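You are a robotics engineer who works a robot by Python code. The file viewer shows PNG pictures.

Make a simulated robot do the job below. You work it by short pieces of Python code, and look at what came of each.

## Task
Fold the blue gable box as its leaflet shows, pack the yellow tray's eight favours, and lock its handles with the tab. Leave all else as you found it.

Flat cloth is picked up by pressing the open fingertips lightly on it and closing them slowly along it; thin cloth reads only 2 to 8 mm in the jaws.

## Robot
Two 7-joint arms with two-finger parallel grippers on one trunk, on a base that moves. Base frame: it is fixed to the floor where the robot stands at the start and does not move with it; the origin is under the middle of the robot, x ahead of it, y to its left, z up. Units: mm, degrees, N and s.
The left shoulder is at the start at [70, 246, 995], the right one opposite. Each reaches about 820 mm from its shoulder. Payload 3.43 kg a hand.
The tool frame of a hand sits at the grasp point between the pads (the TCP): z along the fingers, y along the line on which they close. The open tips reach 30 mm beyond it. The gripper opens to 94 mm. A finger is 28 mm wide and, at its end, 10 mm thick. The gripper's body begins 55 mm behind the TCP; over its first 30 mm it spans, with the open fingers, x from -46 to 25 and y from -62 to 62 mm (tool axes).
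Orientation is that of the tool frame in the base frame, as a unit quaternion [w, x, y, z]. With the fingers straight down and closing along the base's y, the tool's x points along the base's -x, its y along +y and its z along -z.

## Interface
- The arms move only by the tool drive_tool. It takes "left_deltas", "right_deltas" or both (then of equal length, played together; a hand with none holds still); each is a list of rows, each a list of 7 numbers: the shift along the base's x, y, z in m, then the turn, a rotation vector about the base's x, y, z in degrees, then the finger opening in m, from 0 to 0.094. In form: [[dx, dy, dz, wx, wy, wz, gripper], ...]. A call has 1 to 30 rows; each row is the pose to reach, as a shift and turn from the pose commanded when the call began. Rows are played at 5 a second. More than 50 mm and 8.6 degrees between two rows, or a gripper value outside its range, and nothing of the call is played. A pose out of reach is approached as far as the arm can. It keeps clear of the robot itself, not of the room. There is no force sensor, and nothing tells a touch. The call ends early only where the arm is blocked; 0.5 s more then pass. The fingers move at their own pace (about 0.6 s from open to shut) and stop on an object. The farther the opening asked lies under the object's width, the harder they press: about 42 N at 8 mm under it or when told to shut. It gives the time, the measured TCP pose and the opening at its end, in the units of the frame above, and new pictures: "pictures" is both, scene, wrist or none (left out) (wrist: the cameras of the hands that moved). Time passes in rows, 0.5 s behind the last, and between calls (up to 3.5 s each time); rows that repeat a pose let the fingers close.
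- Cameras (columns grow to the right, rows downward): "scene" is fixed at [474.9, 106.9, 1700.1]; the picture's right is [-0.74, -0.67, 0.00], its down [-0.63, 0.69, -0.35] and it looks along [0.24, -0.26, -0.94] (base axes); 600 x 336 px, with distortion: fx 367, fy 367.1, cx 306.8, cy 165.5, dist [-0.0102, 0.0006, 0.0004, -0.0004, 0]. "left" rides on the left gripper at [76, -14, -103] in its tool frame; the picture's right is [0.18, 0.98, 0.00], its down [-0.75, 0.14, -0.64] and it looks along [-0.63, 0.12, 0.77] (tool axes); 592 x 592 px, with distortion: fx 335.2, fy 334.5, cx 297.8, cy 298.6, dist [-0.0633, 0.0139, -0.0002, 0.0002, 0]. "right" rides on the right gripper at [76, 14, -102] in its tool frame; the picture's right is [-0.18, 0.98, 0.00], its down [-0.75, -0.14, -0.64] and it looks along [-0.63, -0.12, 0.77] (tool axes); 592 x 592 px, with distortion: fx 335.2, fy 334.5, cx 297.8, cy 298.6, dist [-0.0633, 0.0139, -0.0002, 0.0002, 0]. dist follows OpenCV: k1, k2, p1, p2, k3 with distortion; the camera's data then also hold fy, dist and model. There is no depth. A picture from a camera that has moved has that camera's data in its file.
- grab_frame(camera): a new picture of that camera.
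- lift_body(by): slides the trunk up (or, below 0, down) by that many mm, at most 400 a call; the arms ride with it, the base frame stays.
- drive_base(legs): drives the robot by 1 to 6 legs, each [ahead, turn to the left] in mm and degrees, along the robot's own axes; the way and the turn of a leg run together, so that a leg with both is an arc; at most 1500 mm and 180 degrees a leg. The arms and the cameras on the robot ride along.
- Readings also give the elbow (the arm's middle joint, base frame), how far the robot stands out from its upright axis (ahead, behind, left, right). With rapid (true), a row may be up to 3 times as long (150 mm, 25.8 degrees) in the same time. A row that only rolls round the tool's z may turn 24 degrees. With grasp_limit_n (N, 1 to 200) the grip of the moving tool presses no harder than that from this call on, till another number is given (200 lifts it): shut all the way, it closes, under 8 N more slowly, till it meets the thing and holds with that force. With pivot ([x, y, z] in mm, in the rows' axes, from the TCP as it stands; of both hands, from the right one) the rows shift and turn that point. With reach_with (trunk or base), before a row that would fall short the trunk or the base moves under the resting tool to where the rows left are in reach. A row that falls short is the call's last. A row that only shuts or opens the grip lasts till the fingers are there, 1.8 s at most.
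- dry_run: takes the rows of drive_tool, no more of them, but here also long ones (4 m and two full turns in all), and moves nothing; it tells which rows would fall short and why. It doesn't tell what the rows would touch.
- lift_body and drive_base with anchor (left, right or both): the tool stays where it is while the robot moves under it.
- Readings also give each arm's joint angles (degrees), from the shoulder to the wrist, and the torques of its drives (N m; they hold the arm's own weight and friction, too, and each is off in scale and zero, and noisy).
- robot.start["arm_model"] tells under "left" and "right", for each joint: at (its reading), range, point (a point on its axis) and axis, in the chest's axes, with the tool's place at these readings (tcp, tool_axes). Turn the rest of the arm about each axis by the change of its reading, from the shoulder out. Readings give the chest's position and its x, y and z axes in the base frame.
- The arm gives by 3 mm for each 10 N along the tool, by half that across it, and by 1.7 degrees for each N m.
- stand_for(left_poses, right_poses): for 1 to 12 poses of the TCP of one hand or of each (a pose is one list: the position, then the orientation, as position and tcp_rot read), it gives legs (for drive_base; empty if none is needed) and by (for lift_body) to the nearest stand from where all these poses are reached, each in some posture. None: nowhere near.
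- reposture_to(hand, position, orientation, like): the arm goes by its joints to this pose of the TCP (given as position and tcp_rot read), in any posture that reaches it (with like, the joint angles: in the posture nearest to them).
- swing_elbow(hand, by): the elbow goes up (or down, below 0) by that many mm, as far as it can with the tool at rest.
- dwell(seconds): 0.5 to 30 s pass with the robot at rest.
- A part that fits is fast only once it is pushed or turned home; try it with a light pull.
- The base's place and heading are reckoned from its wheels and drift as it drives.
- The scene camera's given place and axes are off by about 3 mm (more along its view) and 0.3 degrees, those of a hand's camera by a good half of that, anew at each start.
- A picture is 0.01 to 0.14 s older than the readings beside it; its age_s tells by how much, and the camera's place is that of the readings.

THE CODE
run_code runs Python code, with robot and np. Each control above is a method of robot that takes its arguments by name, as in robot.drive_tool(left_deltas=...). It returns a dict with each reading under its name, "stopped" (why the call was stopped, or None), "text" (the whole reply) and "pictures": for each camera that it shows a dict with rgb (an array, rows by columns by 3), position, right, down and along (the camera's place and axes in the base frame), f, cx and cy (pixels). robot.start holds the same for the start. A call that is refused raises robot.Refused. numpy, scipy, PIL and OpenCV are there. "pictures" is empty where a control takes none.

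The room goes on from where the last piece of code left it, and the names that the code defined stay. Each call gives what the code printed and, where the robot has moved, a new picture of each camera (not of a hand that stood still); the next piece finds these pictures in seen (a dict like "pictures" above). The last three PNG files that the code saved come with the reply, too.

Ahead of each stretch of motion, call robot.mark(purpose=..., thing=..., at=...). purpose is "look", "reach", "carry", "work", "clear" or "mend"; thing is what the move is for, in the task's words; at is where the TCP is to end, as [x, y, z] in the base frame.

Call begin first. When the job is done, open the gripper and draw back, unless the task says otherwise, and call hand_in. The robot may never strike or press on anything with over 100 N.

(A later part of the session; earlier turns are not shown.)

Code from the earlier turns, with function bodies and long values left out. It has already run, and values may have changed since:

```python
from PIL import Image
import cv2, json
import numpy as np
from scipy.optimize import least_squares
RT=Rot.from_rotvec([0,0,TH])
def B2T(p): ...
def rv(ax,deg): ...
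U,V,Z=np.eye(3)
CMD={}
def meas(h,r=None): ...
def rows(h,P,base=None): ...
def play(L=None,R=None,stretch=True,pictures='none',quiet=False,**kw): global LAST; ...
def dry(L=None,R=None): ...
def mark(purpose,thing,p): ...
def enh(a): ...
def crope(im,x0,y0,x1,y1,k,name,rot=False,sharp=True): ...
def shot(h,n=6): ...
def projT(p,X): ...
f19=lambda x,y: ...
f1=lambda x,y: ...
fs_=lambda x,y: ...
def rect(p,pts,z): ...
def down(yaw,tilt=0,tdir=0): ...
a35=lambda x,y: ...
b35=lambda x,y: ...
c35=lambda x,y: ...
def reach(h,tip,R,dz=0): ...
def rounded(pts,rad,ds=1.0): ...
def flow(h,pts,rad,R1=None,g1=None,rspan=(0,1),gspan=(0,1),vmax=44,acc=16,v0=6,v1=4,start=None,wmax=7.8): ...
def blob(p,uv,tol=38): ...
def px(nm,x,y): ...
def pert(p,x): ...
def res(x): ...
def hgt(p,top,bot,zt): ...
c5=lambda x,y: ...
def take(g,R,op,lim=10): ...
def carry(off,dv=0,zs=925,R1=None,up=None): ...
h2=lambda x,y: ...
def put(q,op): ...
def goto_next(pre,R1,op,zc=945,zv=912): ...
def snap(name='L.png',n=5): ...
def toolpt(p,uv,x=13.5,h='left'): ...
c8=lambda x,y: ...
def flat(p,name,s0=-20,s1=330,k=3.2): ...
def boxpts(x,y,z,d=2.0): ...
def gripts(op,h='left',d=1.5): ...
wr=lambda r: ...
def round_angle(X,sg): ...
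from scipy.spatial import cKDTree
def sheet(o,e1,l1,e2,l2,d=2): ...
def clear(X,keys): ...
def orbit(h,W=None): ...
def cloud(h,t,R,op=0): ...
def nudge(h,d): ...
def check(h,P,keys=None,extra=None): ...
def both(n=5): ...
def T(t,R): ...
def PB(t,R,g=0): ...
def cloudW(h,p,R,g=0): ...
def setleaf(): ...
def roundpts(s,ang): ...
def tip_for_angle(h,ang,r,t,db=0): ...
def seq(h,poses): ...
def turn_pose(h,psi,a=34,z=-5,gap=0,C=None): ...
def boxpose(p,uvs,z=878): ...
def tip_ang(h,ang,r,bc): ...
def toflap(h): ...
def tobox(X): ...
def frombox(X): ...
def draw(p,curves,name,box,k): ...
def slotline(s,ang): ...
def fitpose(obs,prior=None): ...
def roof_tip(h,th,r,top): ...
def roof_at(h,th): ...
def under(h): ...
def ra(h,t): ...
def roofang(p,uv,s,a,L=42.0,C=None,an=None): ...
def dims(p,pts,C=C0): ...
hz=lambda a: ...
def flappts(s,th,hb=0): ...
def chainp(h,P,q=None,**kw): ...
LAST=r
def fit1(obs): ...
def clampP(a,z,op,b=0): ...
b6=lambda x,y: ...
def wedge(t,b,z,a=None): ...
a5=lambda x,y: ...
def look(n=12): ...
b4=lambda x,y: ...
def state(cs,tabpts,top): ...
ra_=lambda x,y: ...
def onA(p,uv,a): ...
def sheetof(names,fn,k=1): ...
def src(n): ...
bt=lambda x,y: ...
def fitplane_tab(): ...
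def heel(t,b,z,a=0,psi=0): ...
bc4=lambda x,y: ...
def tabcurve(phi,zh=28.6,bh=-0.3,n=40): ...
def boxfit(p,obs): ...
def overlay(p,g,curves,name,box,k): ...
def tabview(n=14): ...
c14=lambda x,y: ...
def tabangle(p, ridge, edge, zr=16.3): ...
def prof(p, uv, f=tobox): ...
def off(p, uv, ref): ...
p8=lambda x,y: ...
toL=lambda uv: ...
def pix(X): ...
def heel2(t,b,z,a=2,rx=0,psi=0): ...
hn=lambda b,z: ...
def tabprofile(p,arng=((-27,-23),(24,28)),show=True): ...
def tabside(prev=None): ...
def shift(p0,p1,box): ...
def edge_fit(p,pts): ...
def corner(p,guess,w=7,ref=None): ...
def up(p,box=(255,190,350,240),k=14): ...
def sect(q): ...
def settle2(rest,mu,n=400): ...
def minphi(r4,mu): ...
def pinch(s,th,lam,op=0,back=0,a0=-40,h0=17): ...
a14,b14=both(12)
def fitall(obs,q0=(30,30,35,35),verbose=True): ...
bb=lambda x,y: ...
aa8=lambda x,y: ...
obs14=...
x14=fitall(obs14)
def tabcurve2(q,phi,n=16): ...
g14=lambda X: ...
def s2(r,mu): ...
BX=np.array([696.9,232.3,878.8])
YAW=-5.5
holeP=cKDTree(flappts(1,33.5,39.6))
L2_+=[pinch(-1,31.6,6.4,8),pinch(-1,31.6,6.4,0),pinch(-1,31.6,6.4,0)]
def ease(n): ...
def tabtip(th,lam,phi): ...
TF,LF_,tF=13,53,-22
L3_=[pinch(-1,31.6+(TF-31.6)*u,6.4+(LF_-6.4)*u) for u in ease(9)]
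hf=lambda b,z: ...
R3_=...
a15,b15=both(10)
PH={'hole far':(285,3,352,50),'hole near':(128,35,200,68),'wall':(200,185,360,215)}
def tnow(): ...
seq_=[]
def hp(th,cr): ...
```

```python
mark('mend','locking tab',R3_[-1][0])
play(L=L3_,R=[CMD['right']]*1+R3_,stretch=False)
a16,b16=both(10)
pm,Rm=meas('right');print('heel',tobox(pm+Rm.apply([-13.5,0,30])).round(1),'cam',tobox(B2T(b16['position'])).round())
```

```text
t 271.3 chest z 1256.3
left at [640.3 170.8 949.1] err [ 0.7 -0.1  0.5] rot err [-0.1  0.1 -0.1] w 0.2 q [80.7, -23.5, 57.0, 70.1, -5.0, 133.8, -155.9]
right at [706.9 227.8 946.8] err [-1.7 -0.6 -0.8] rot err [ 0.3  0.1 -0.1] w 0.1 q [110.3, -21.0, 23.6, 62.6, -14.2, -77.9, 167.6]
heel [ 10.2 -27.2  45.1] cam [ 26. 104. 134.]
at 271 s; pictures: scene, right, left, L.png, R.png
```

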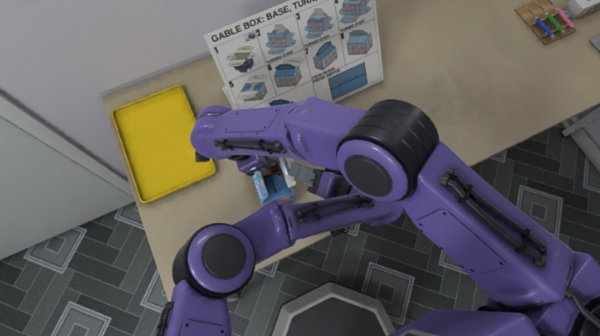

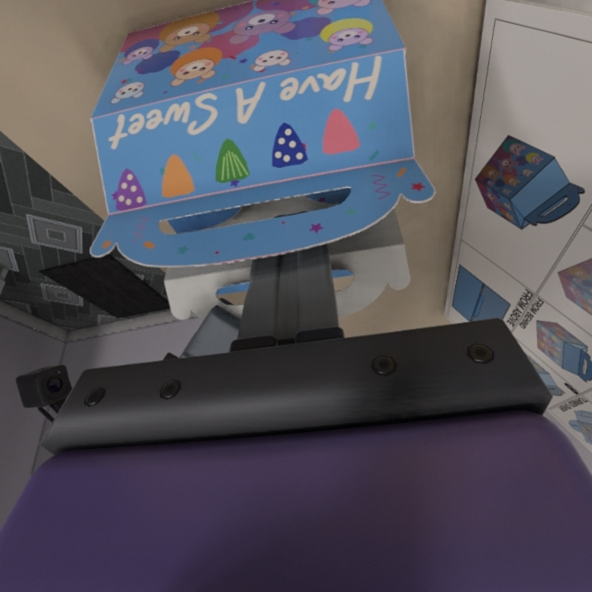

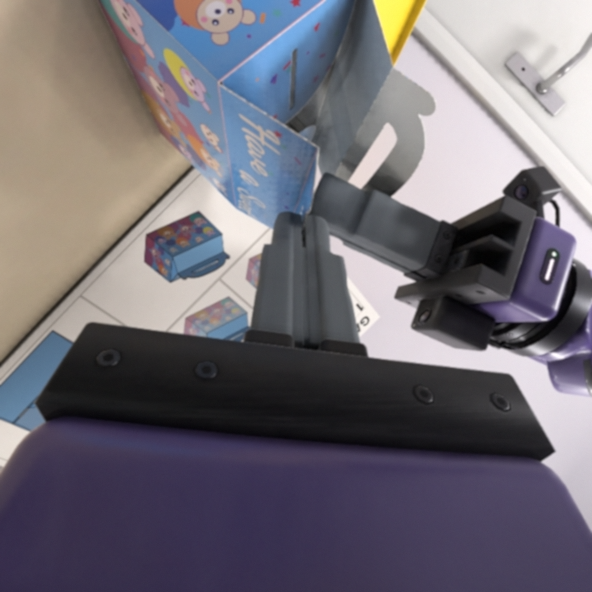

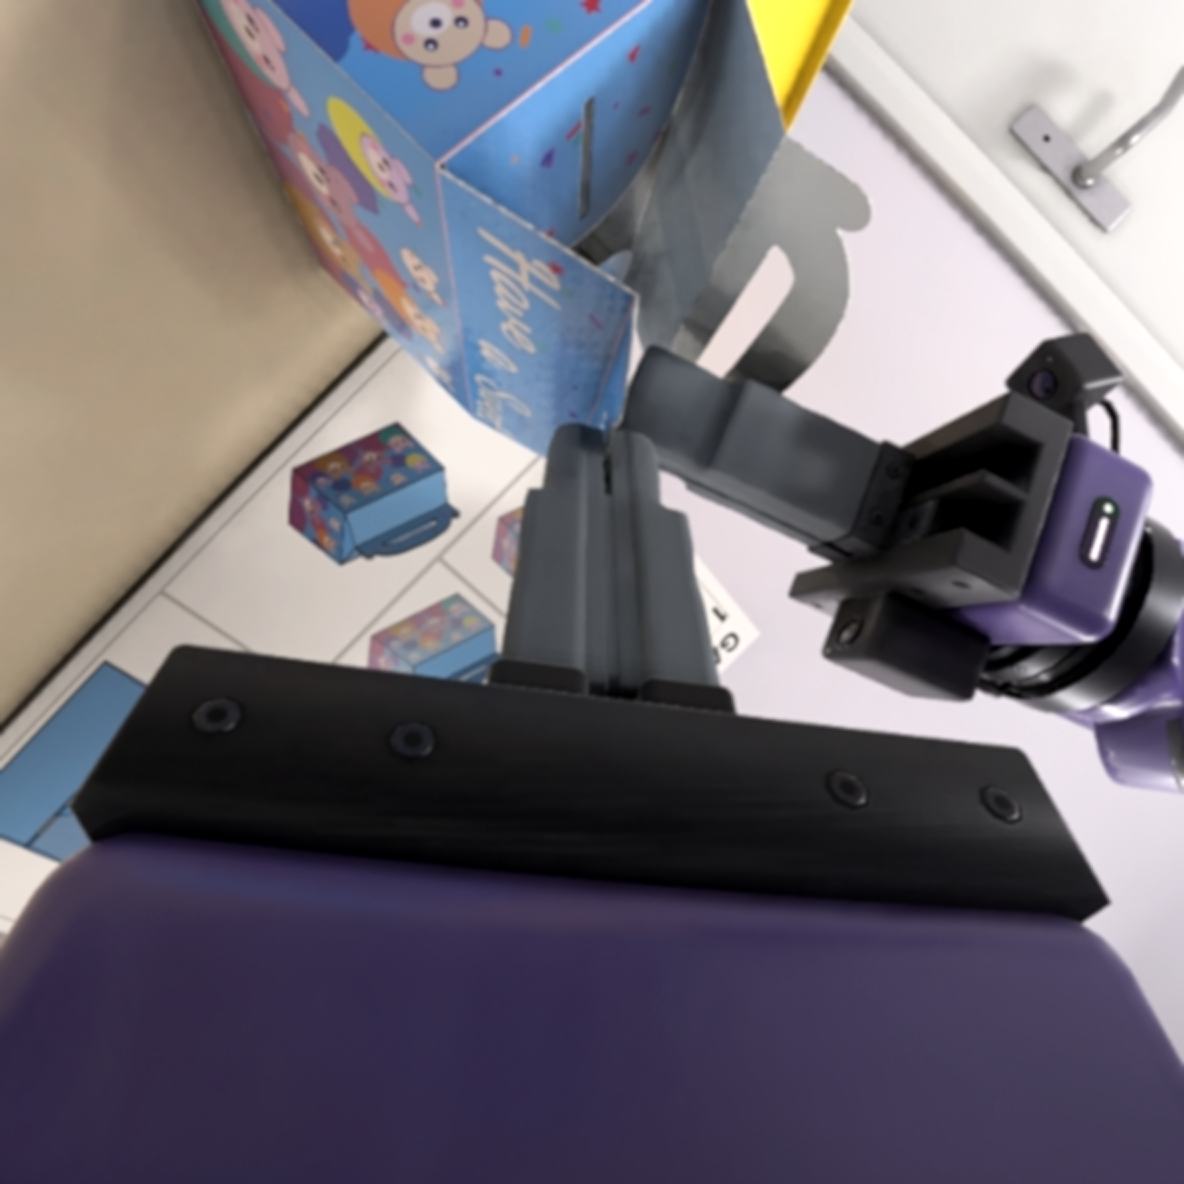

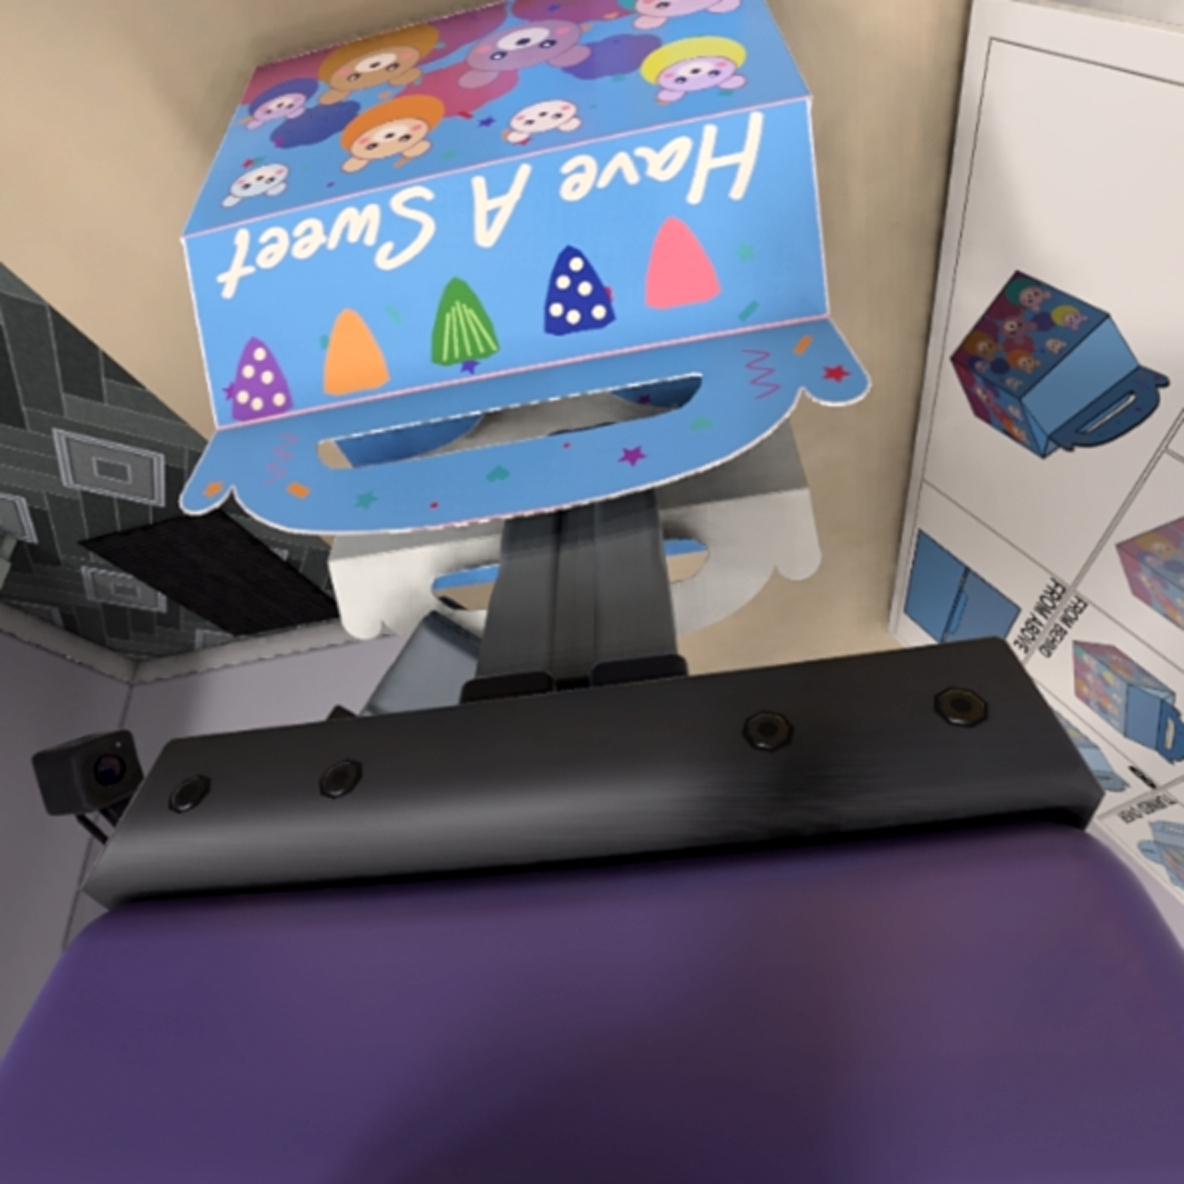

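```python
obs16=[(b16,('box',-63.8,38.8,0),h2(182,239)),(b16,('box',63.8,38.8,0),h2(811,96)),(b16,('box',-63.8,38.8,-77.6),h2(254,66)),(b16,('h',1,-60.7,0),h2(218,429)),(b16,('h',1,60.7,0),h2(829,315)),(b16,('h',1,-51.6,18.9),h2(231,488)),(b16,('h',1,51.6,18.9),h2(804,387)),
 (b16,('h',-1,-60.7,0),h2(328,561)),(b16,('h',-1,60.7,0),h2(807,488)),(b16,('h',-1,51.6,18.9),h2(779,568)),(a16,('box',-63.8,-38.8,0),h2(439,166)),(a16,('box',63.8,-38.8,0),h2(470,410)),(a16,('h',-1,-60.7,0),h2(638,297)),(a16,('h',1,-60.7,0),h2(787,133)),(a16,('h',1,-51.6,18.9),h2(837,230))]
x16=fitall(obs16,(13,33,66,40))
g16=lambda X:x16[:3]+rv(Z,x16[3]).apply(X);f16=lambda X:rv(Z,x16[3]).inv().apply(np.array(X)-x16[:3])
hl=f16(pm+Rm.apply([-13.5,0,30])+RT.inv().apply(x16[8:11]));print('heel',hl.round(1),[v.round(1) for v in tabtip(x16[4],x16[6]-x16[4],145)])
pb=pert(b16,x16[8:14]);overlay(pb,g16,[(tabcurve2(x16[4:8],ph),c) for ph,c in ((105,(0,200,0)),(125,(255,255,0)),(145,(255,0,0)))],'a.png',(205,255,365,315),9)
```

```text
box [697.5 231.6 878.6  -5.6] roof tab,hole [15.  28.2] crease tab,hole [58.4 35. ] sd [0.3 0.4 3.5 0.8] cams [1.2, 0.7, 1.6, -0.1, -0.6, 0.1, -1.2, -0.7, -1.2, -0.2, -0.3, -0.2]
[[0.1, -1.5], [-0.8, -0.9], [1.1, -0.3], [-0.6, 0.5], [0.3, 0.2], [0.0, 0.6], [-0.3, 0.9], [1.0, 0.4], [0.6, -0.5], [-0.7, 0.6], [-1.1, -0.7], [0.9, 1.0], [0.0, -0.6], [-0.2, 2.4], [0.6, -1.6]]
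heel [ 10.4 -25.3  47. ] [array([-36.1,  49.3]), array([-28.7,  47.8])]
at 271 s; pictures: a.png
```

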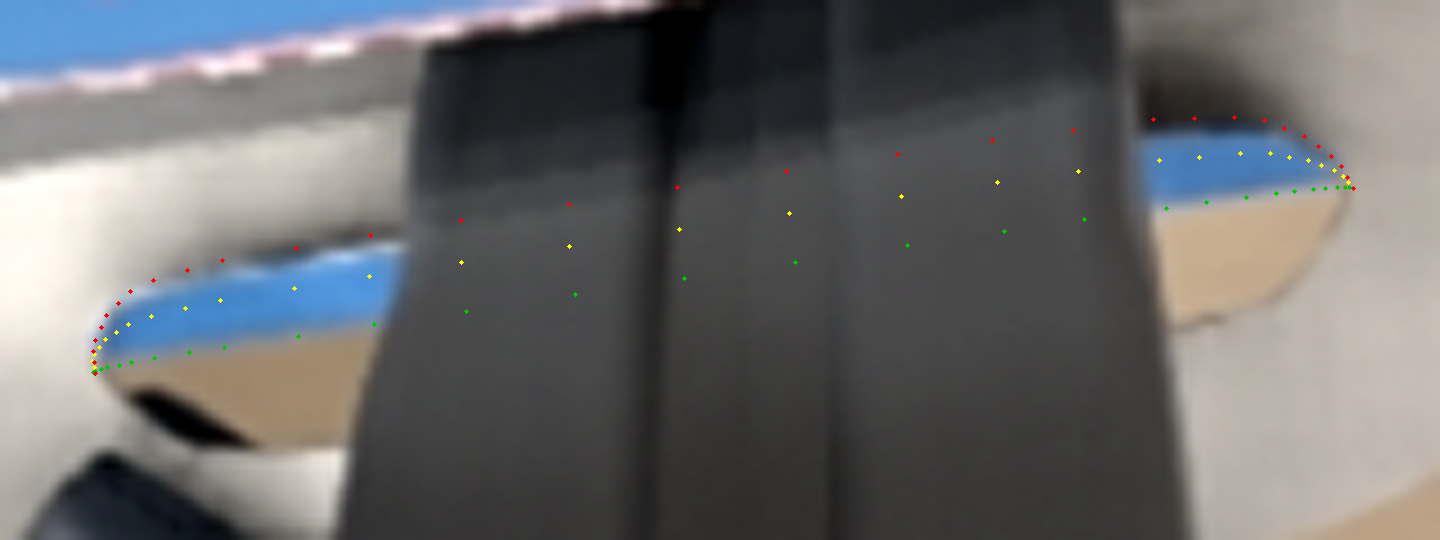

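```python
def fitall2(obs,q0):
    ps=[];[ps.append(o[0]) for o in obs if not any(o[0] is q for q in ps)];ix=[[q is o[0] for q in ps].index(True) for o in obs]
    def pt(m,q):
        if m[0]=='box': return np.array(m[1:],float)
        _,s,a_,h=m;th=np.radians(q[0 if s<0 else 1]);l=np.radians(q[2 if s<0 else 3])-th
        return np.array([a_,s*(38.75-42*np.sin(th)+h*np.sin(l)),42*np.cos(th)+h*np.cos(l)])
    def res(x):
        C=x[10:].reshape(-1,6);Q=rv(Z,x[3])*rv(U,x[8])*rv(V,x[9]);r=[(x[2]-878.8)/3]+list((x[4:8]-q0)/60)
        for (p,m,uv),i in zip(obs,ix): r+=list((projT(pert(p,C[i]),x[:3]+Q.apply(pt(m,x[4:8])))[0]-uv)/0.6)
        return np.r_[r,(C/np.array([.9,.9,.9,.2,.2,.2])).ravel(),x[8:10]/5]
    o=least_squares(res,np.r_[BX,YAW,q0,0,0,np.zeros(6*len(ps))]);x=o.x;sd=np.sqrt(np.diag(np.linalg.inv(o.jac.T@o.jac)))
    print('box',x[:4].round(1),'roll,pitch',x[8:10].round(1),'roofs',x[4:6].round(1),'creases',x[6:8].round(1),'sd',sd[4:10].round(1),'cams',x[10:].round(1).tolist(),'max',np.abs(o.fun).max().round(1));return x
_=fitall2(obs16,(13,33,66,40));_=fitall2(obs14,(32,33,38,40))
crope(a16['rgb'],90,0,450,260,4,'a.png')
print('gap finger to hole handle',cKDTree(flappts(1,33,39.6)).query(np.vstack(cloudW('right',*meas('right'))))[0].min().round(1))
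```

```text
box [696.4 231.2 877.9  -5.7] roll,pitch [-0.3  0.9] roofs [15.  28.3] creases [57.2 34.7] sd [0.3 0.4 3.7 0.8 0.2 0.2] cams [1.3, 0.6, 0.5, 0.0, -0.0, 0.2, -1.3, -0.6, -0.5, -0.0, 0.1, -0.3] max 3.7
box [696.7 232.8 879.   -5.4] roll,pitch [0.3 0.5] roofs [31.8 33.4] creases [38.1 39.9] sd [0.4 0.3 0.9 1.2 0.2 0.2] cams [1.1, 0.1, -0.1, 0.0, 0.0, 0.0, -1.1, -0.1, 0.0, -0.0, -0.1, -0.3] max 2.8
gap finger to hole handle 6.6
at 271 s; pictures: a.png
```

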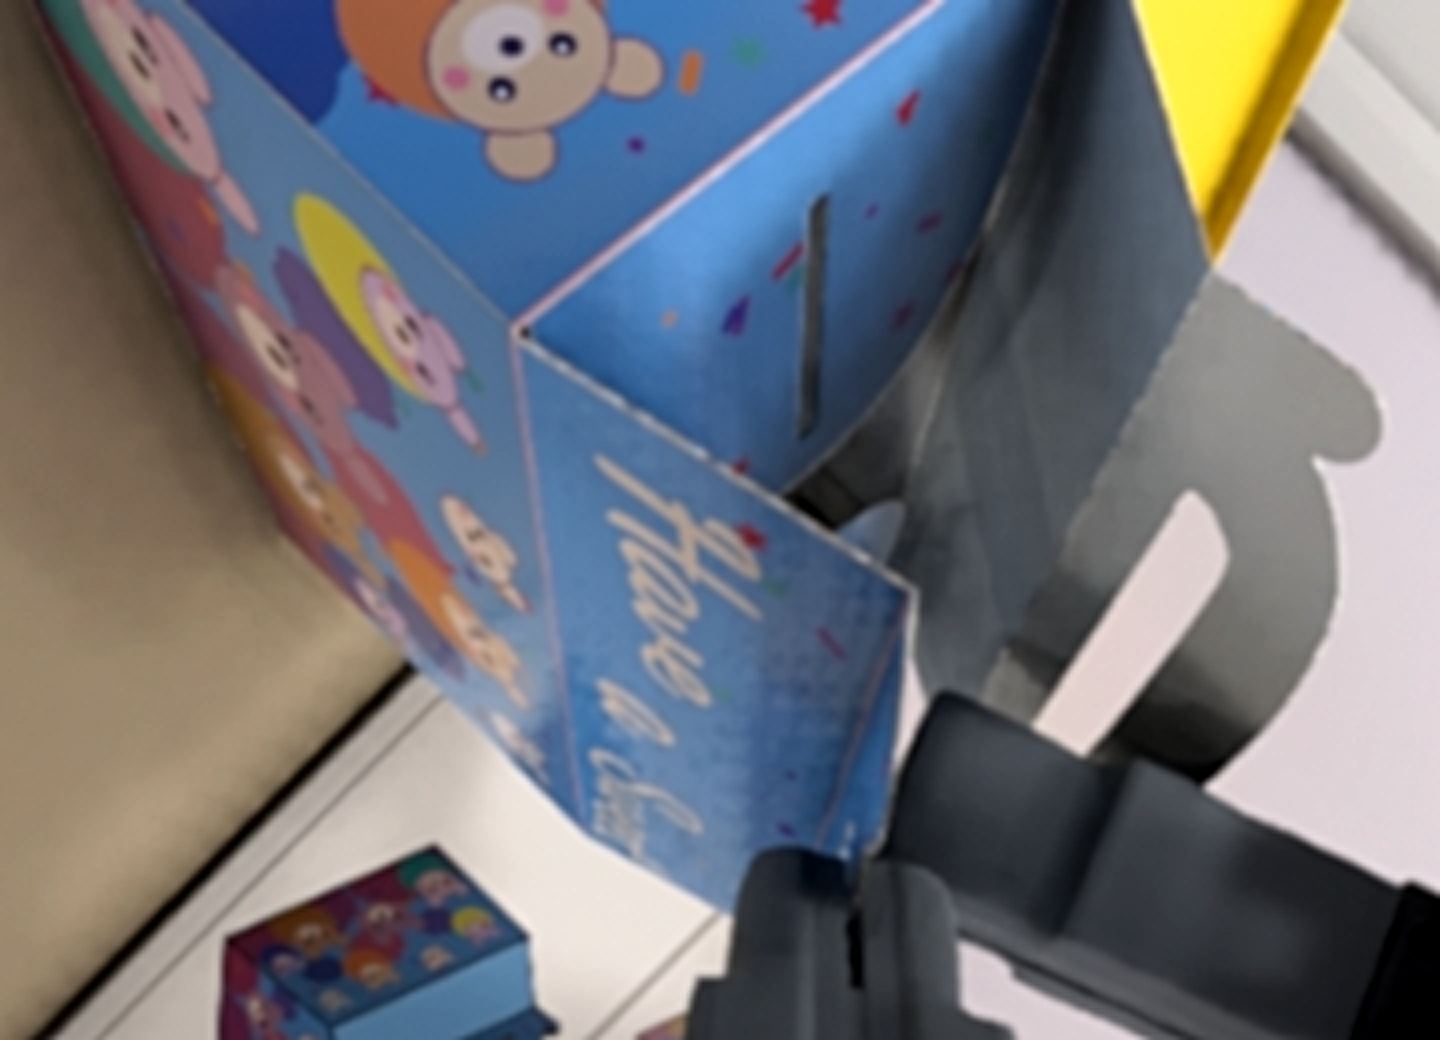

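```python
obs15=[(b15,('box',-63.8,-38.8,0),h2(331,415)),(b15,('box',63.8,-38.8,0),h2(727,344)),(b15,('box',-63.8,-38.8,-77.6),h2(419,467)),(b15,('box',63.8,-38.8,-77.6),h2(716,419)),
 (b15,('h',1,60.7,0),np.array(bb(1003,187))+[-.4,-1.1]),(b15,('h',1,51.6,18.9),np.array(bb(932,57))+[-.46,-1.29]),(b15,('h',-1,60.7,0),h2(712,208)),(b15,('h',-1,51.6,18.9),h2(677,175)),
 (a15,('box',-63.8,-38.8,0),h2(520,99)),(a15,('box',-63.8,38.8,0),h2(918,151)),(a15,('box',63.8,-38.8,0),h2(513,379)),(a15,('h',-1,-60.7,0),h2(638,294)),(a15,('h',1,-60.7,0),h2(812,320)),(a15,('h',1,-51.6,18.9),h2(802,427))]
x15=fitall2(obs15,(32,33,38,40))
a17=shot('left',8);b17=shot('right',8)
print('left',{k:shift(a16,a17,v).round(2).tolist() for k,v in {'ear':(400,75,445,125),'ridge':(380,45,410,80),'rim':(205,60,240,100)}.items()})
r=robot.dwell(seconds=2);a18=shot('left',8);b18=shot('right',8);print(r['time_s'])
print('left',{k:shift(a17,a18,v).round(2).tolist() for k,v in {'ear':(400,75,445,125),'ridge':(380,45,410,80),'rim':(205,60,240,100)}.items()})
print('right',{k:shift(b17,b18,v).round(2).tolist() for k,v in {'ear':(395,170,440,205),'roof':(270,110,365,170),'rim':(300,10,400,55)}.items()})
crope(b18['rgb'],225,195,365,285,9,'a.png')
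```

```text
box [696.9 232.6 878.3  -5.8] roll,pitch [0.4 0.2] roofs [32.9 31.4] creases [39.4 38.2] sd [0.4 0.3 1.2 1.1 0.2 0.2] cams [0.0, -0.1, 0.2, -0.0, -0.2, -0.0, -0.0, 0.1, -0.1, 0.0, 0.2, 0.0] max 2.8
left {'ear': [0.0, 0.0], 'ridge': [-0.0, -0.0], 'rim': [0.0, -0.0]}
273.3
left {'ear': [0.14, 0.05], 'ridge': [0.07, -0.06], 'rim': [0.0, 0.01]}
right {'ear': [0.65, 0.45], 'roof': [0.52, 0.51], 'rim': [0.43, 0.62]}
at 273 s; pictures: scene, a.png
```

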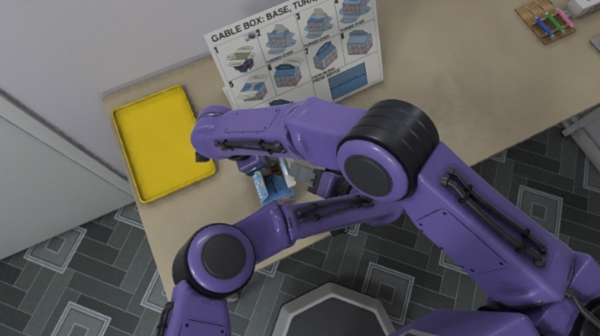

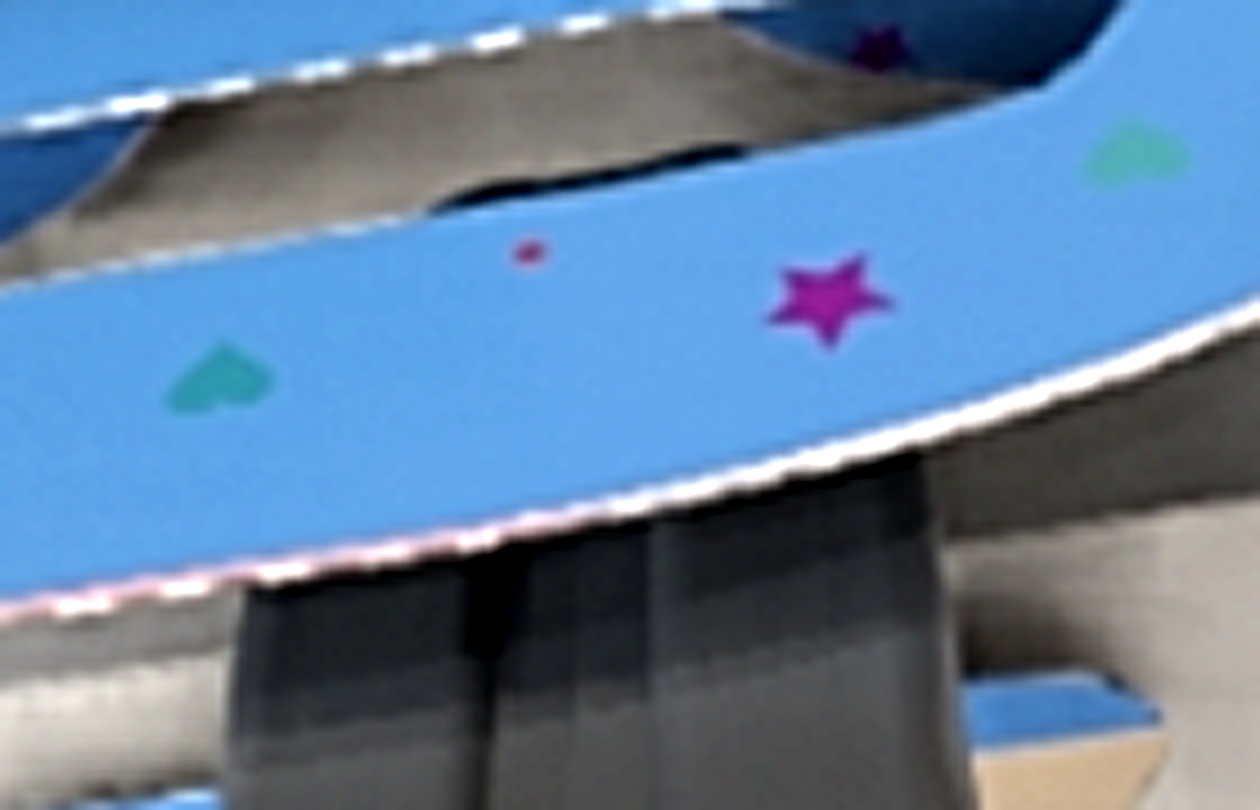

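```python
P=[hf(-26.5+db,46+dz) for db,dz in ((-2.2,-2.2),(-4.7,-2.0),(-5.9,-0.2),(-7.2,1.9),(-7.2,1.9))]
print(robot.dry_run(right_deltas=rows('right',P))['text'])
mark('mend','locking tab',P[-1][0])
play(R=P)
b19=shot('right',14);a19=shot('left',8)
def crop2(ps,box,k,name):
    x0,y0,x1,y1=box;Image.fromarray(np.vstack([cv2.resize(enh(p['rgb'][y0:y1,x0:x1]),None,fx=k,fy=k,interpolation=cv2.INTER_CUBIC) for p in ps])).save(name)
crop2([b18,b19],(160,235,420,320),6,'a.png');print(LAST['right_joint torques'],'left cam',shift(a18,a19,(150,215,230,280)),shift(a18,a19,(130,20,215,120)))
```

```text
every row is in reach
t 274.7 chest z 1256.3
right at [707.  220.7 950.5] err [-0.9 -0.5  1. ] rot err [ 0.6  0.  -0.1] w 0.1 q [111.6, -20.2, 23.4, 64.7, -14.6, -76.6, 167.0]
[16.62, 5.5, 1.72, -7.43, -0.17, -0.42, 0.12] left cam [ 0.3 -0.6] [ 0.5 -0.8]
at 275 s; pictures: scene, right, a.png
```

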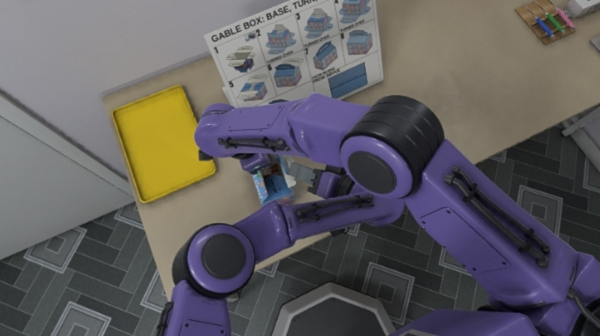

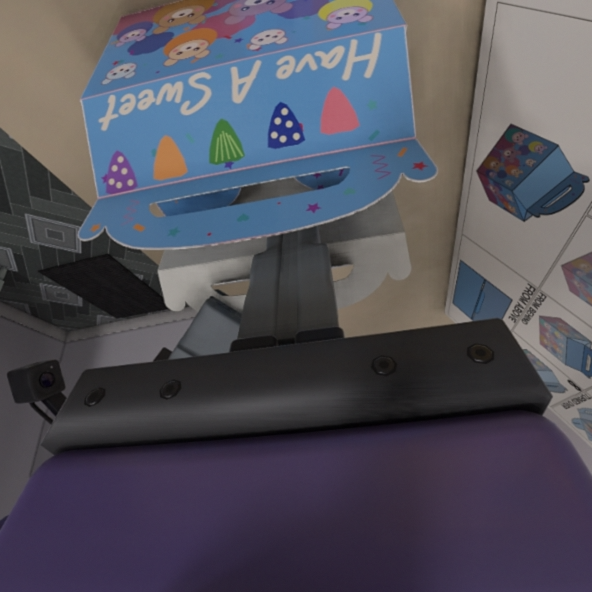

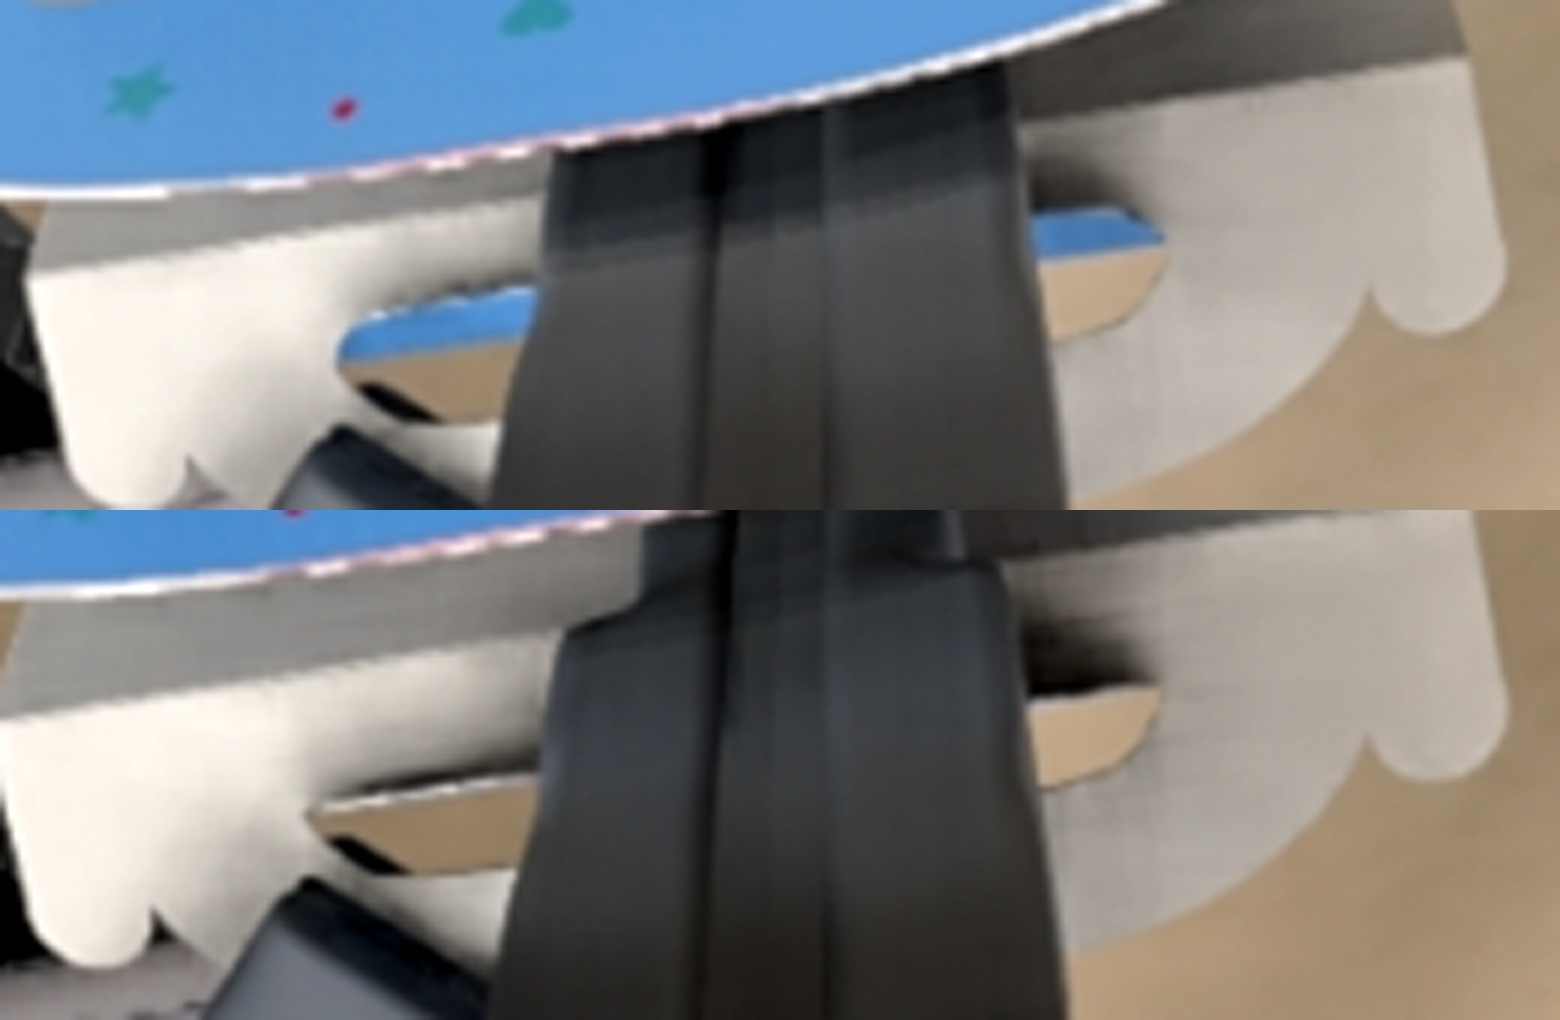

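```python
P=[hf(-26.5+db,46+dz) for db,dz in ((-7.7,2.4),(-7.7,2.4),(-5.5,2.4),(-2.5,4.5))]
mark('mend','locking tab',P[-1][0])
play(R=P)
b20=shot('right',14)
crop2([b19,b20],(160,225,420,320),6,'a.png')
c=tobox(B2T(b20['position']));print('view',np.degrees(np.arctan2(c[1]+37,c[2]-48)).round(1))
```

```text
t 276.1 chest z 1256.2
right at [707.1 225.2 952.1] err [-1.2 -0.7  0. ] rot err [ 0.4  0.  -0.1] w 0.1 q [111.3, -20.6, 23.5, 63.7, -14.0, -77.5, 167.2]
view 56.4
at 276 s; pictures: scene, right, a.png
```

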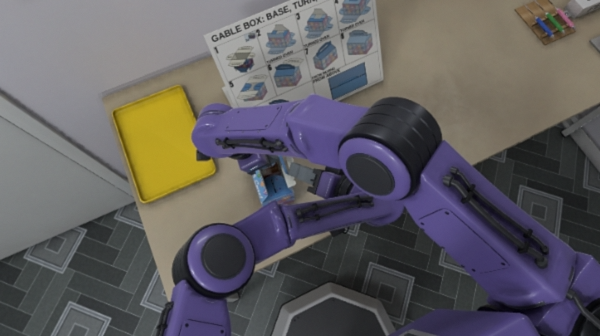

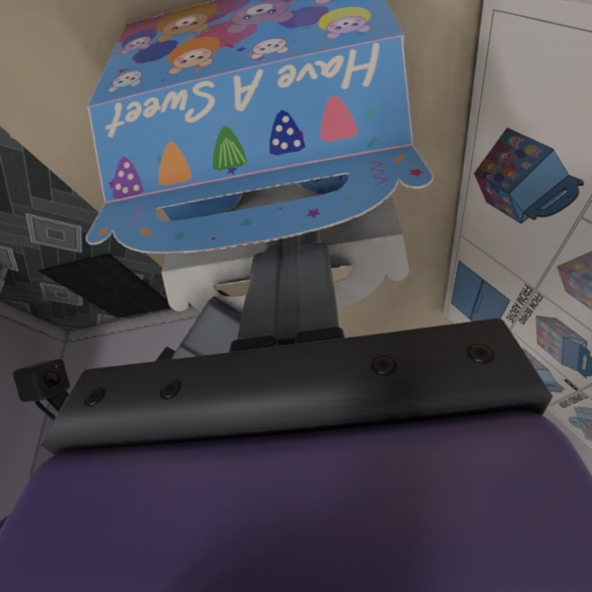

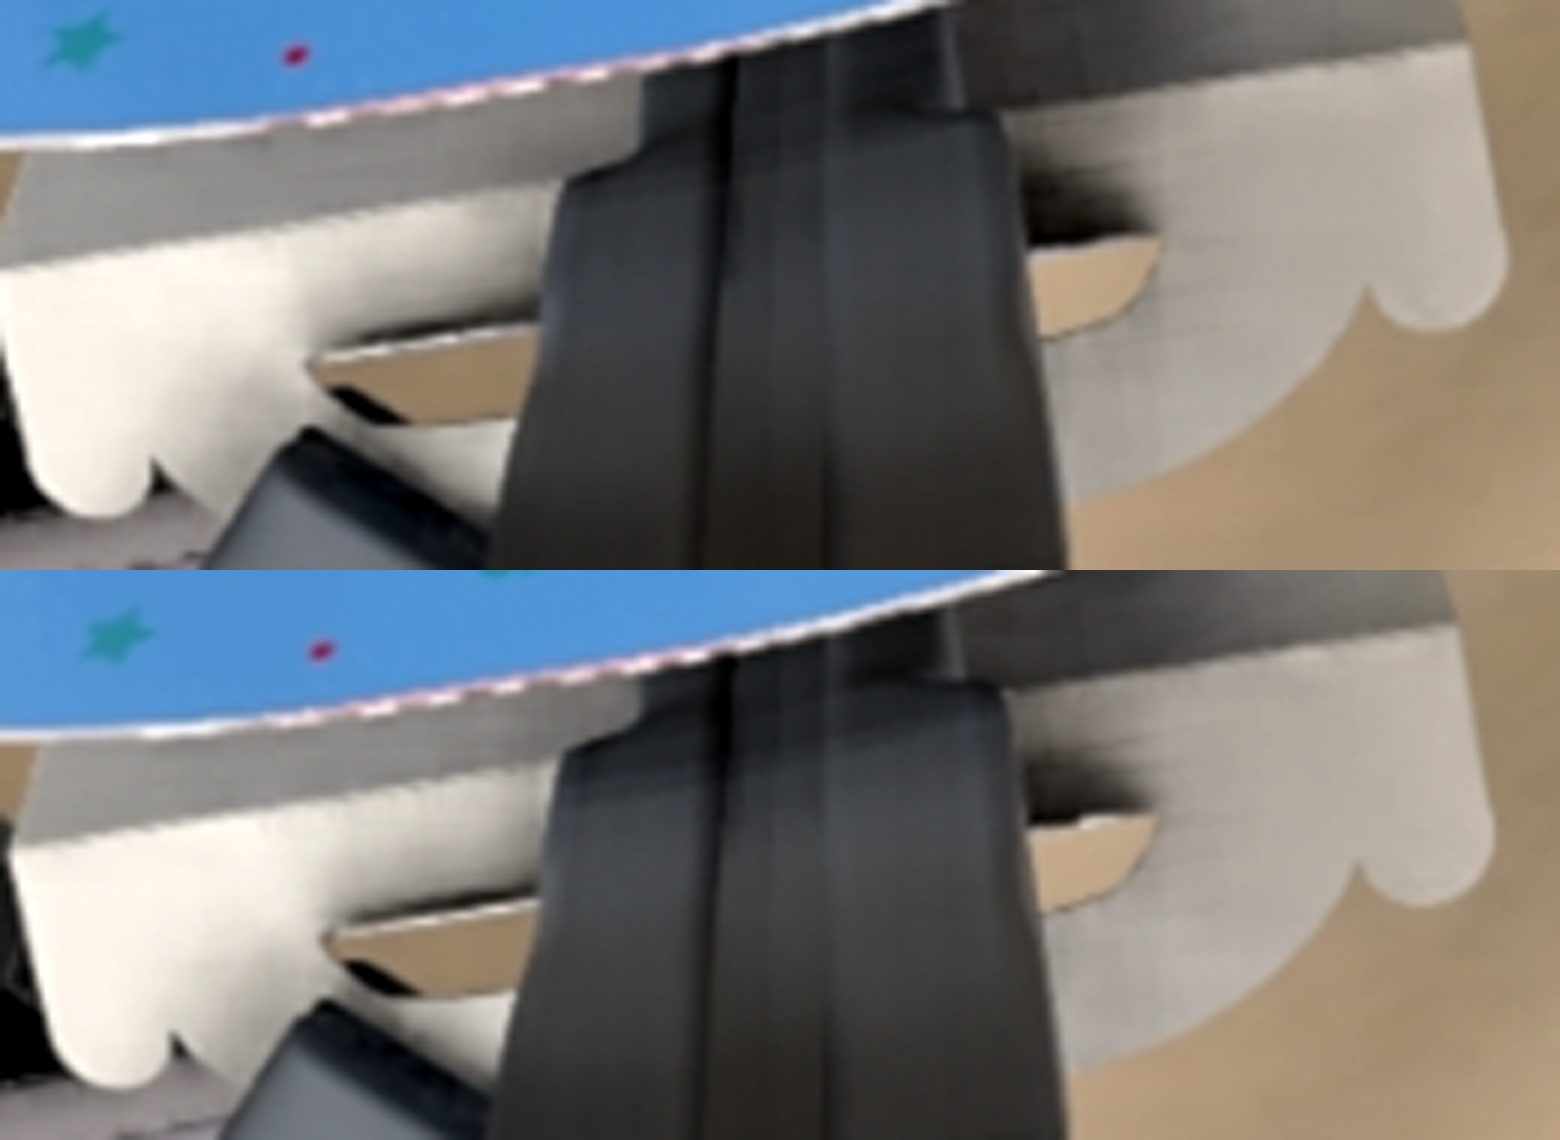

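```python
hh=lambda b,z,t=28:heel2(t,b,z,49)
R4_=flow('right',[hf(-26,92)[0],hh(-20,98)[0]],[(25,20)],hh(0,0)[1],0,rspan=(22,1),vmax=24)
u_=ease(13)
L4_=[pinch(-1,TF+(87-TF)*u**1.5,LF_+(-12-LF_)*np.clip(u*1.15,0,1)) for u in u_]
La=[CMD['left']]*2+L4_;Ra=R4_+[R4_[-1]]*(len(La)-len(R4_))
for l_,r_,u in zip(La,Ra,np.r_[0,0,u_]):
    t_=TF+(87-TF)*u**1.5;m_=LF_+(-12-LF_)*np.clip(u*1.15,0,1)
    XL_=np.vstack(cloudW('left',*l_));XR_=np.vstack(cloudW('right',*r_))
    print(round(t_),round(m_),'crease',round(t_+m_),tobox(r_[0]+r_[1].apply([-13.5,0,30])).round(),'right-tab handle',cKDTree(flappts(-1,t_,t_+m_)).query(XR_)[0].min().round(1),'hole: right',holeP.query(XR_)[0].min().round(1),'left',holeP.query(XL_)[0].min().round(1),'hands',cKDTree(XL_).query(XR_)[0].min().round(),clear(XR_,['leaf']))
dry(L=L4_,R=R4_+[hh(-22.5,48.5)])
```

```text
13 53 crease 66 [ 12. -28.  63.] right-tab handle 17.8 hole: right 13.3 left 55.1 hands 35.0 {'leaf': 161.6}
13 53 crease 66 [ 13. -26.  77.] right-tab handle 30.3 hole: right 17.8 left 55.1 hands 38.0 {'leaf': 169.1}
14 49 crease 63 [ 16. -24.  83.] right-tab handle 34.8 hole: right 18.1 left 53.5 hands 40.0 {'leaf': 171.3}
16 45 crease 61 [ 19. -22.  87.] right-tab handle 36.0 hole: right 20.0 left 50.7 hands 42.0 {'leaf': 171.5}
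19 39 crease 58 [ 24. -21.  89.] right-tab handle 34.3 hole: right 23.5 left 46.6 hands 44.0 {'leaf': 170.3}
23 33 crease 56 [ 30. -20.  91.] right-tab handle 30.7 hole: right 27.4 left 41.4 hands 42.0 {'leaf': 168.0}
29 26 crease 55 [ 35. -19.  92.] right-tab handle 28.5 hole: right 32.6 left 35.1 hands 44.0 {'leaf': 163.8}
35 19 crease 55 [ 42. -19.  95.] right-tab handle 30.1 hole: right 39.8 left 28.1 hands 54.0 {'leaf': 159.1}
43 12 crease 55 [ 49. -20.  98.] right-tab handle 36.4 hole: right 45.8 left 20.7 hands 61.0 {'leaf': 155.1}
51 5 crease 56 [ 49. -20.  98.] right-tab handle 41.3 hole: right 45.8 left 13.7 hands 64.0 {'leaf': 155.1}
59 -2 crease 58 [ 49. -20.  98.] right-tab handle 48.2 hole: right 45.8 left 4.6 hands 69.0 {'leaf': 155.1}
68 -8 crease 60 [ 49. -20.  98.] right-tab handle 55.9 hole: right 45.8 left 0.7 hands 76.0 {'leaf': 155.1}
75 -12 crease 63 [ 49. -20.  98.] right-tab handle 62.7 hole: right 45.8 left 0.3 hands 82.0 {'leaf': 155.1}
82 -12 crease 70 [ 49. -20.  98.] right-tab handle 67.2 hole: right 45.8 left 0.3 hands 85.0 {'leaf': 155.1}
87 -12 crease 75 [ 49. -20.  98.] right-tab handle 70.7 hole: right 45.8 left 0.2 hands 87.0 {'leaf': 155.1}
left 13 every row is in reach
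right 10 every row is in reach
at 276 s; pictures: scene
```

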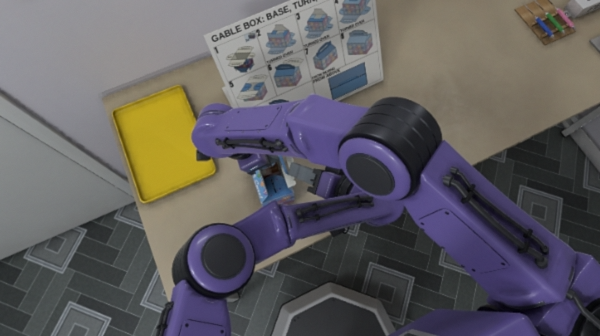

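```python
ths=[14.5,17,21,26,32,39,47,55,63,71,78,83,87]
lamT=lambda th:np.interp(th,[13,14.5,17,21,26,32,39,47,55,63,71,78,87,94],[53,50,45,39,32.5,26,19.5,13,7.5,3,-1,-4.5,-8.5,-11])
L4_=[pinch(-1,t_,lamT(t_)) for t_ in ths]
print([holeP.query(np.vstack(cloudW('left',*x)))[0].min().round(1) for x in L4_])
mark('work','roof flap with the tab',L4_[-1][0])
play(L=[CMD['left']]*2+L4_,R=R4_,stretch=False)
a21,b21=both(10)
```

```text
[np.float64(53.1), np.float64(49.8), np.float64(45.0), np.float64(39.2), np.float64(32.8), np.float64(26.0), np.float64(18.8), np.float64(12.6), np.float64(6.3), np.float64(0.9), np.float64(0.4), np.float64(0.3), np.float64(0.1)]
t 279.6 chest z 1254.5
left at [647.9 247.2 929.8] err [ 0.9 -1.   1.5] rot err [ 0.1  0.2 -0.3] w 0.2 q [58.6, 27.0, 86.4, 111.7, -13.8, 88.2, -112.0]
right at [ 742.9  205.6 1009.2] err [-0.6  0.  -0.4] rot err [0.3 0.  0.2] w 0.1 q [113.0, 20.9, 43.0, 83.7, -18.8, -45.3, 132.0]
at 280 s; pictures: scene, right, left, L.png, R.png
```

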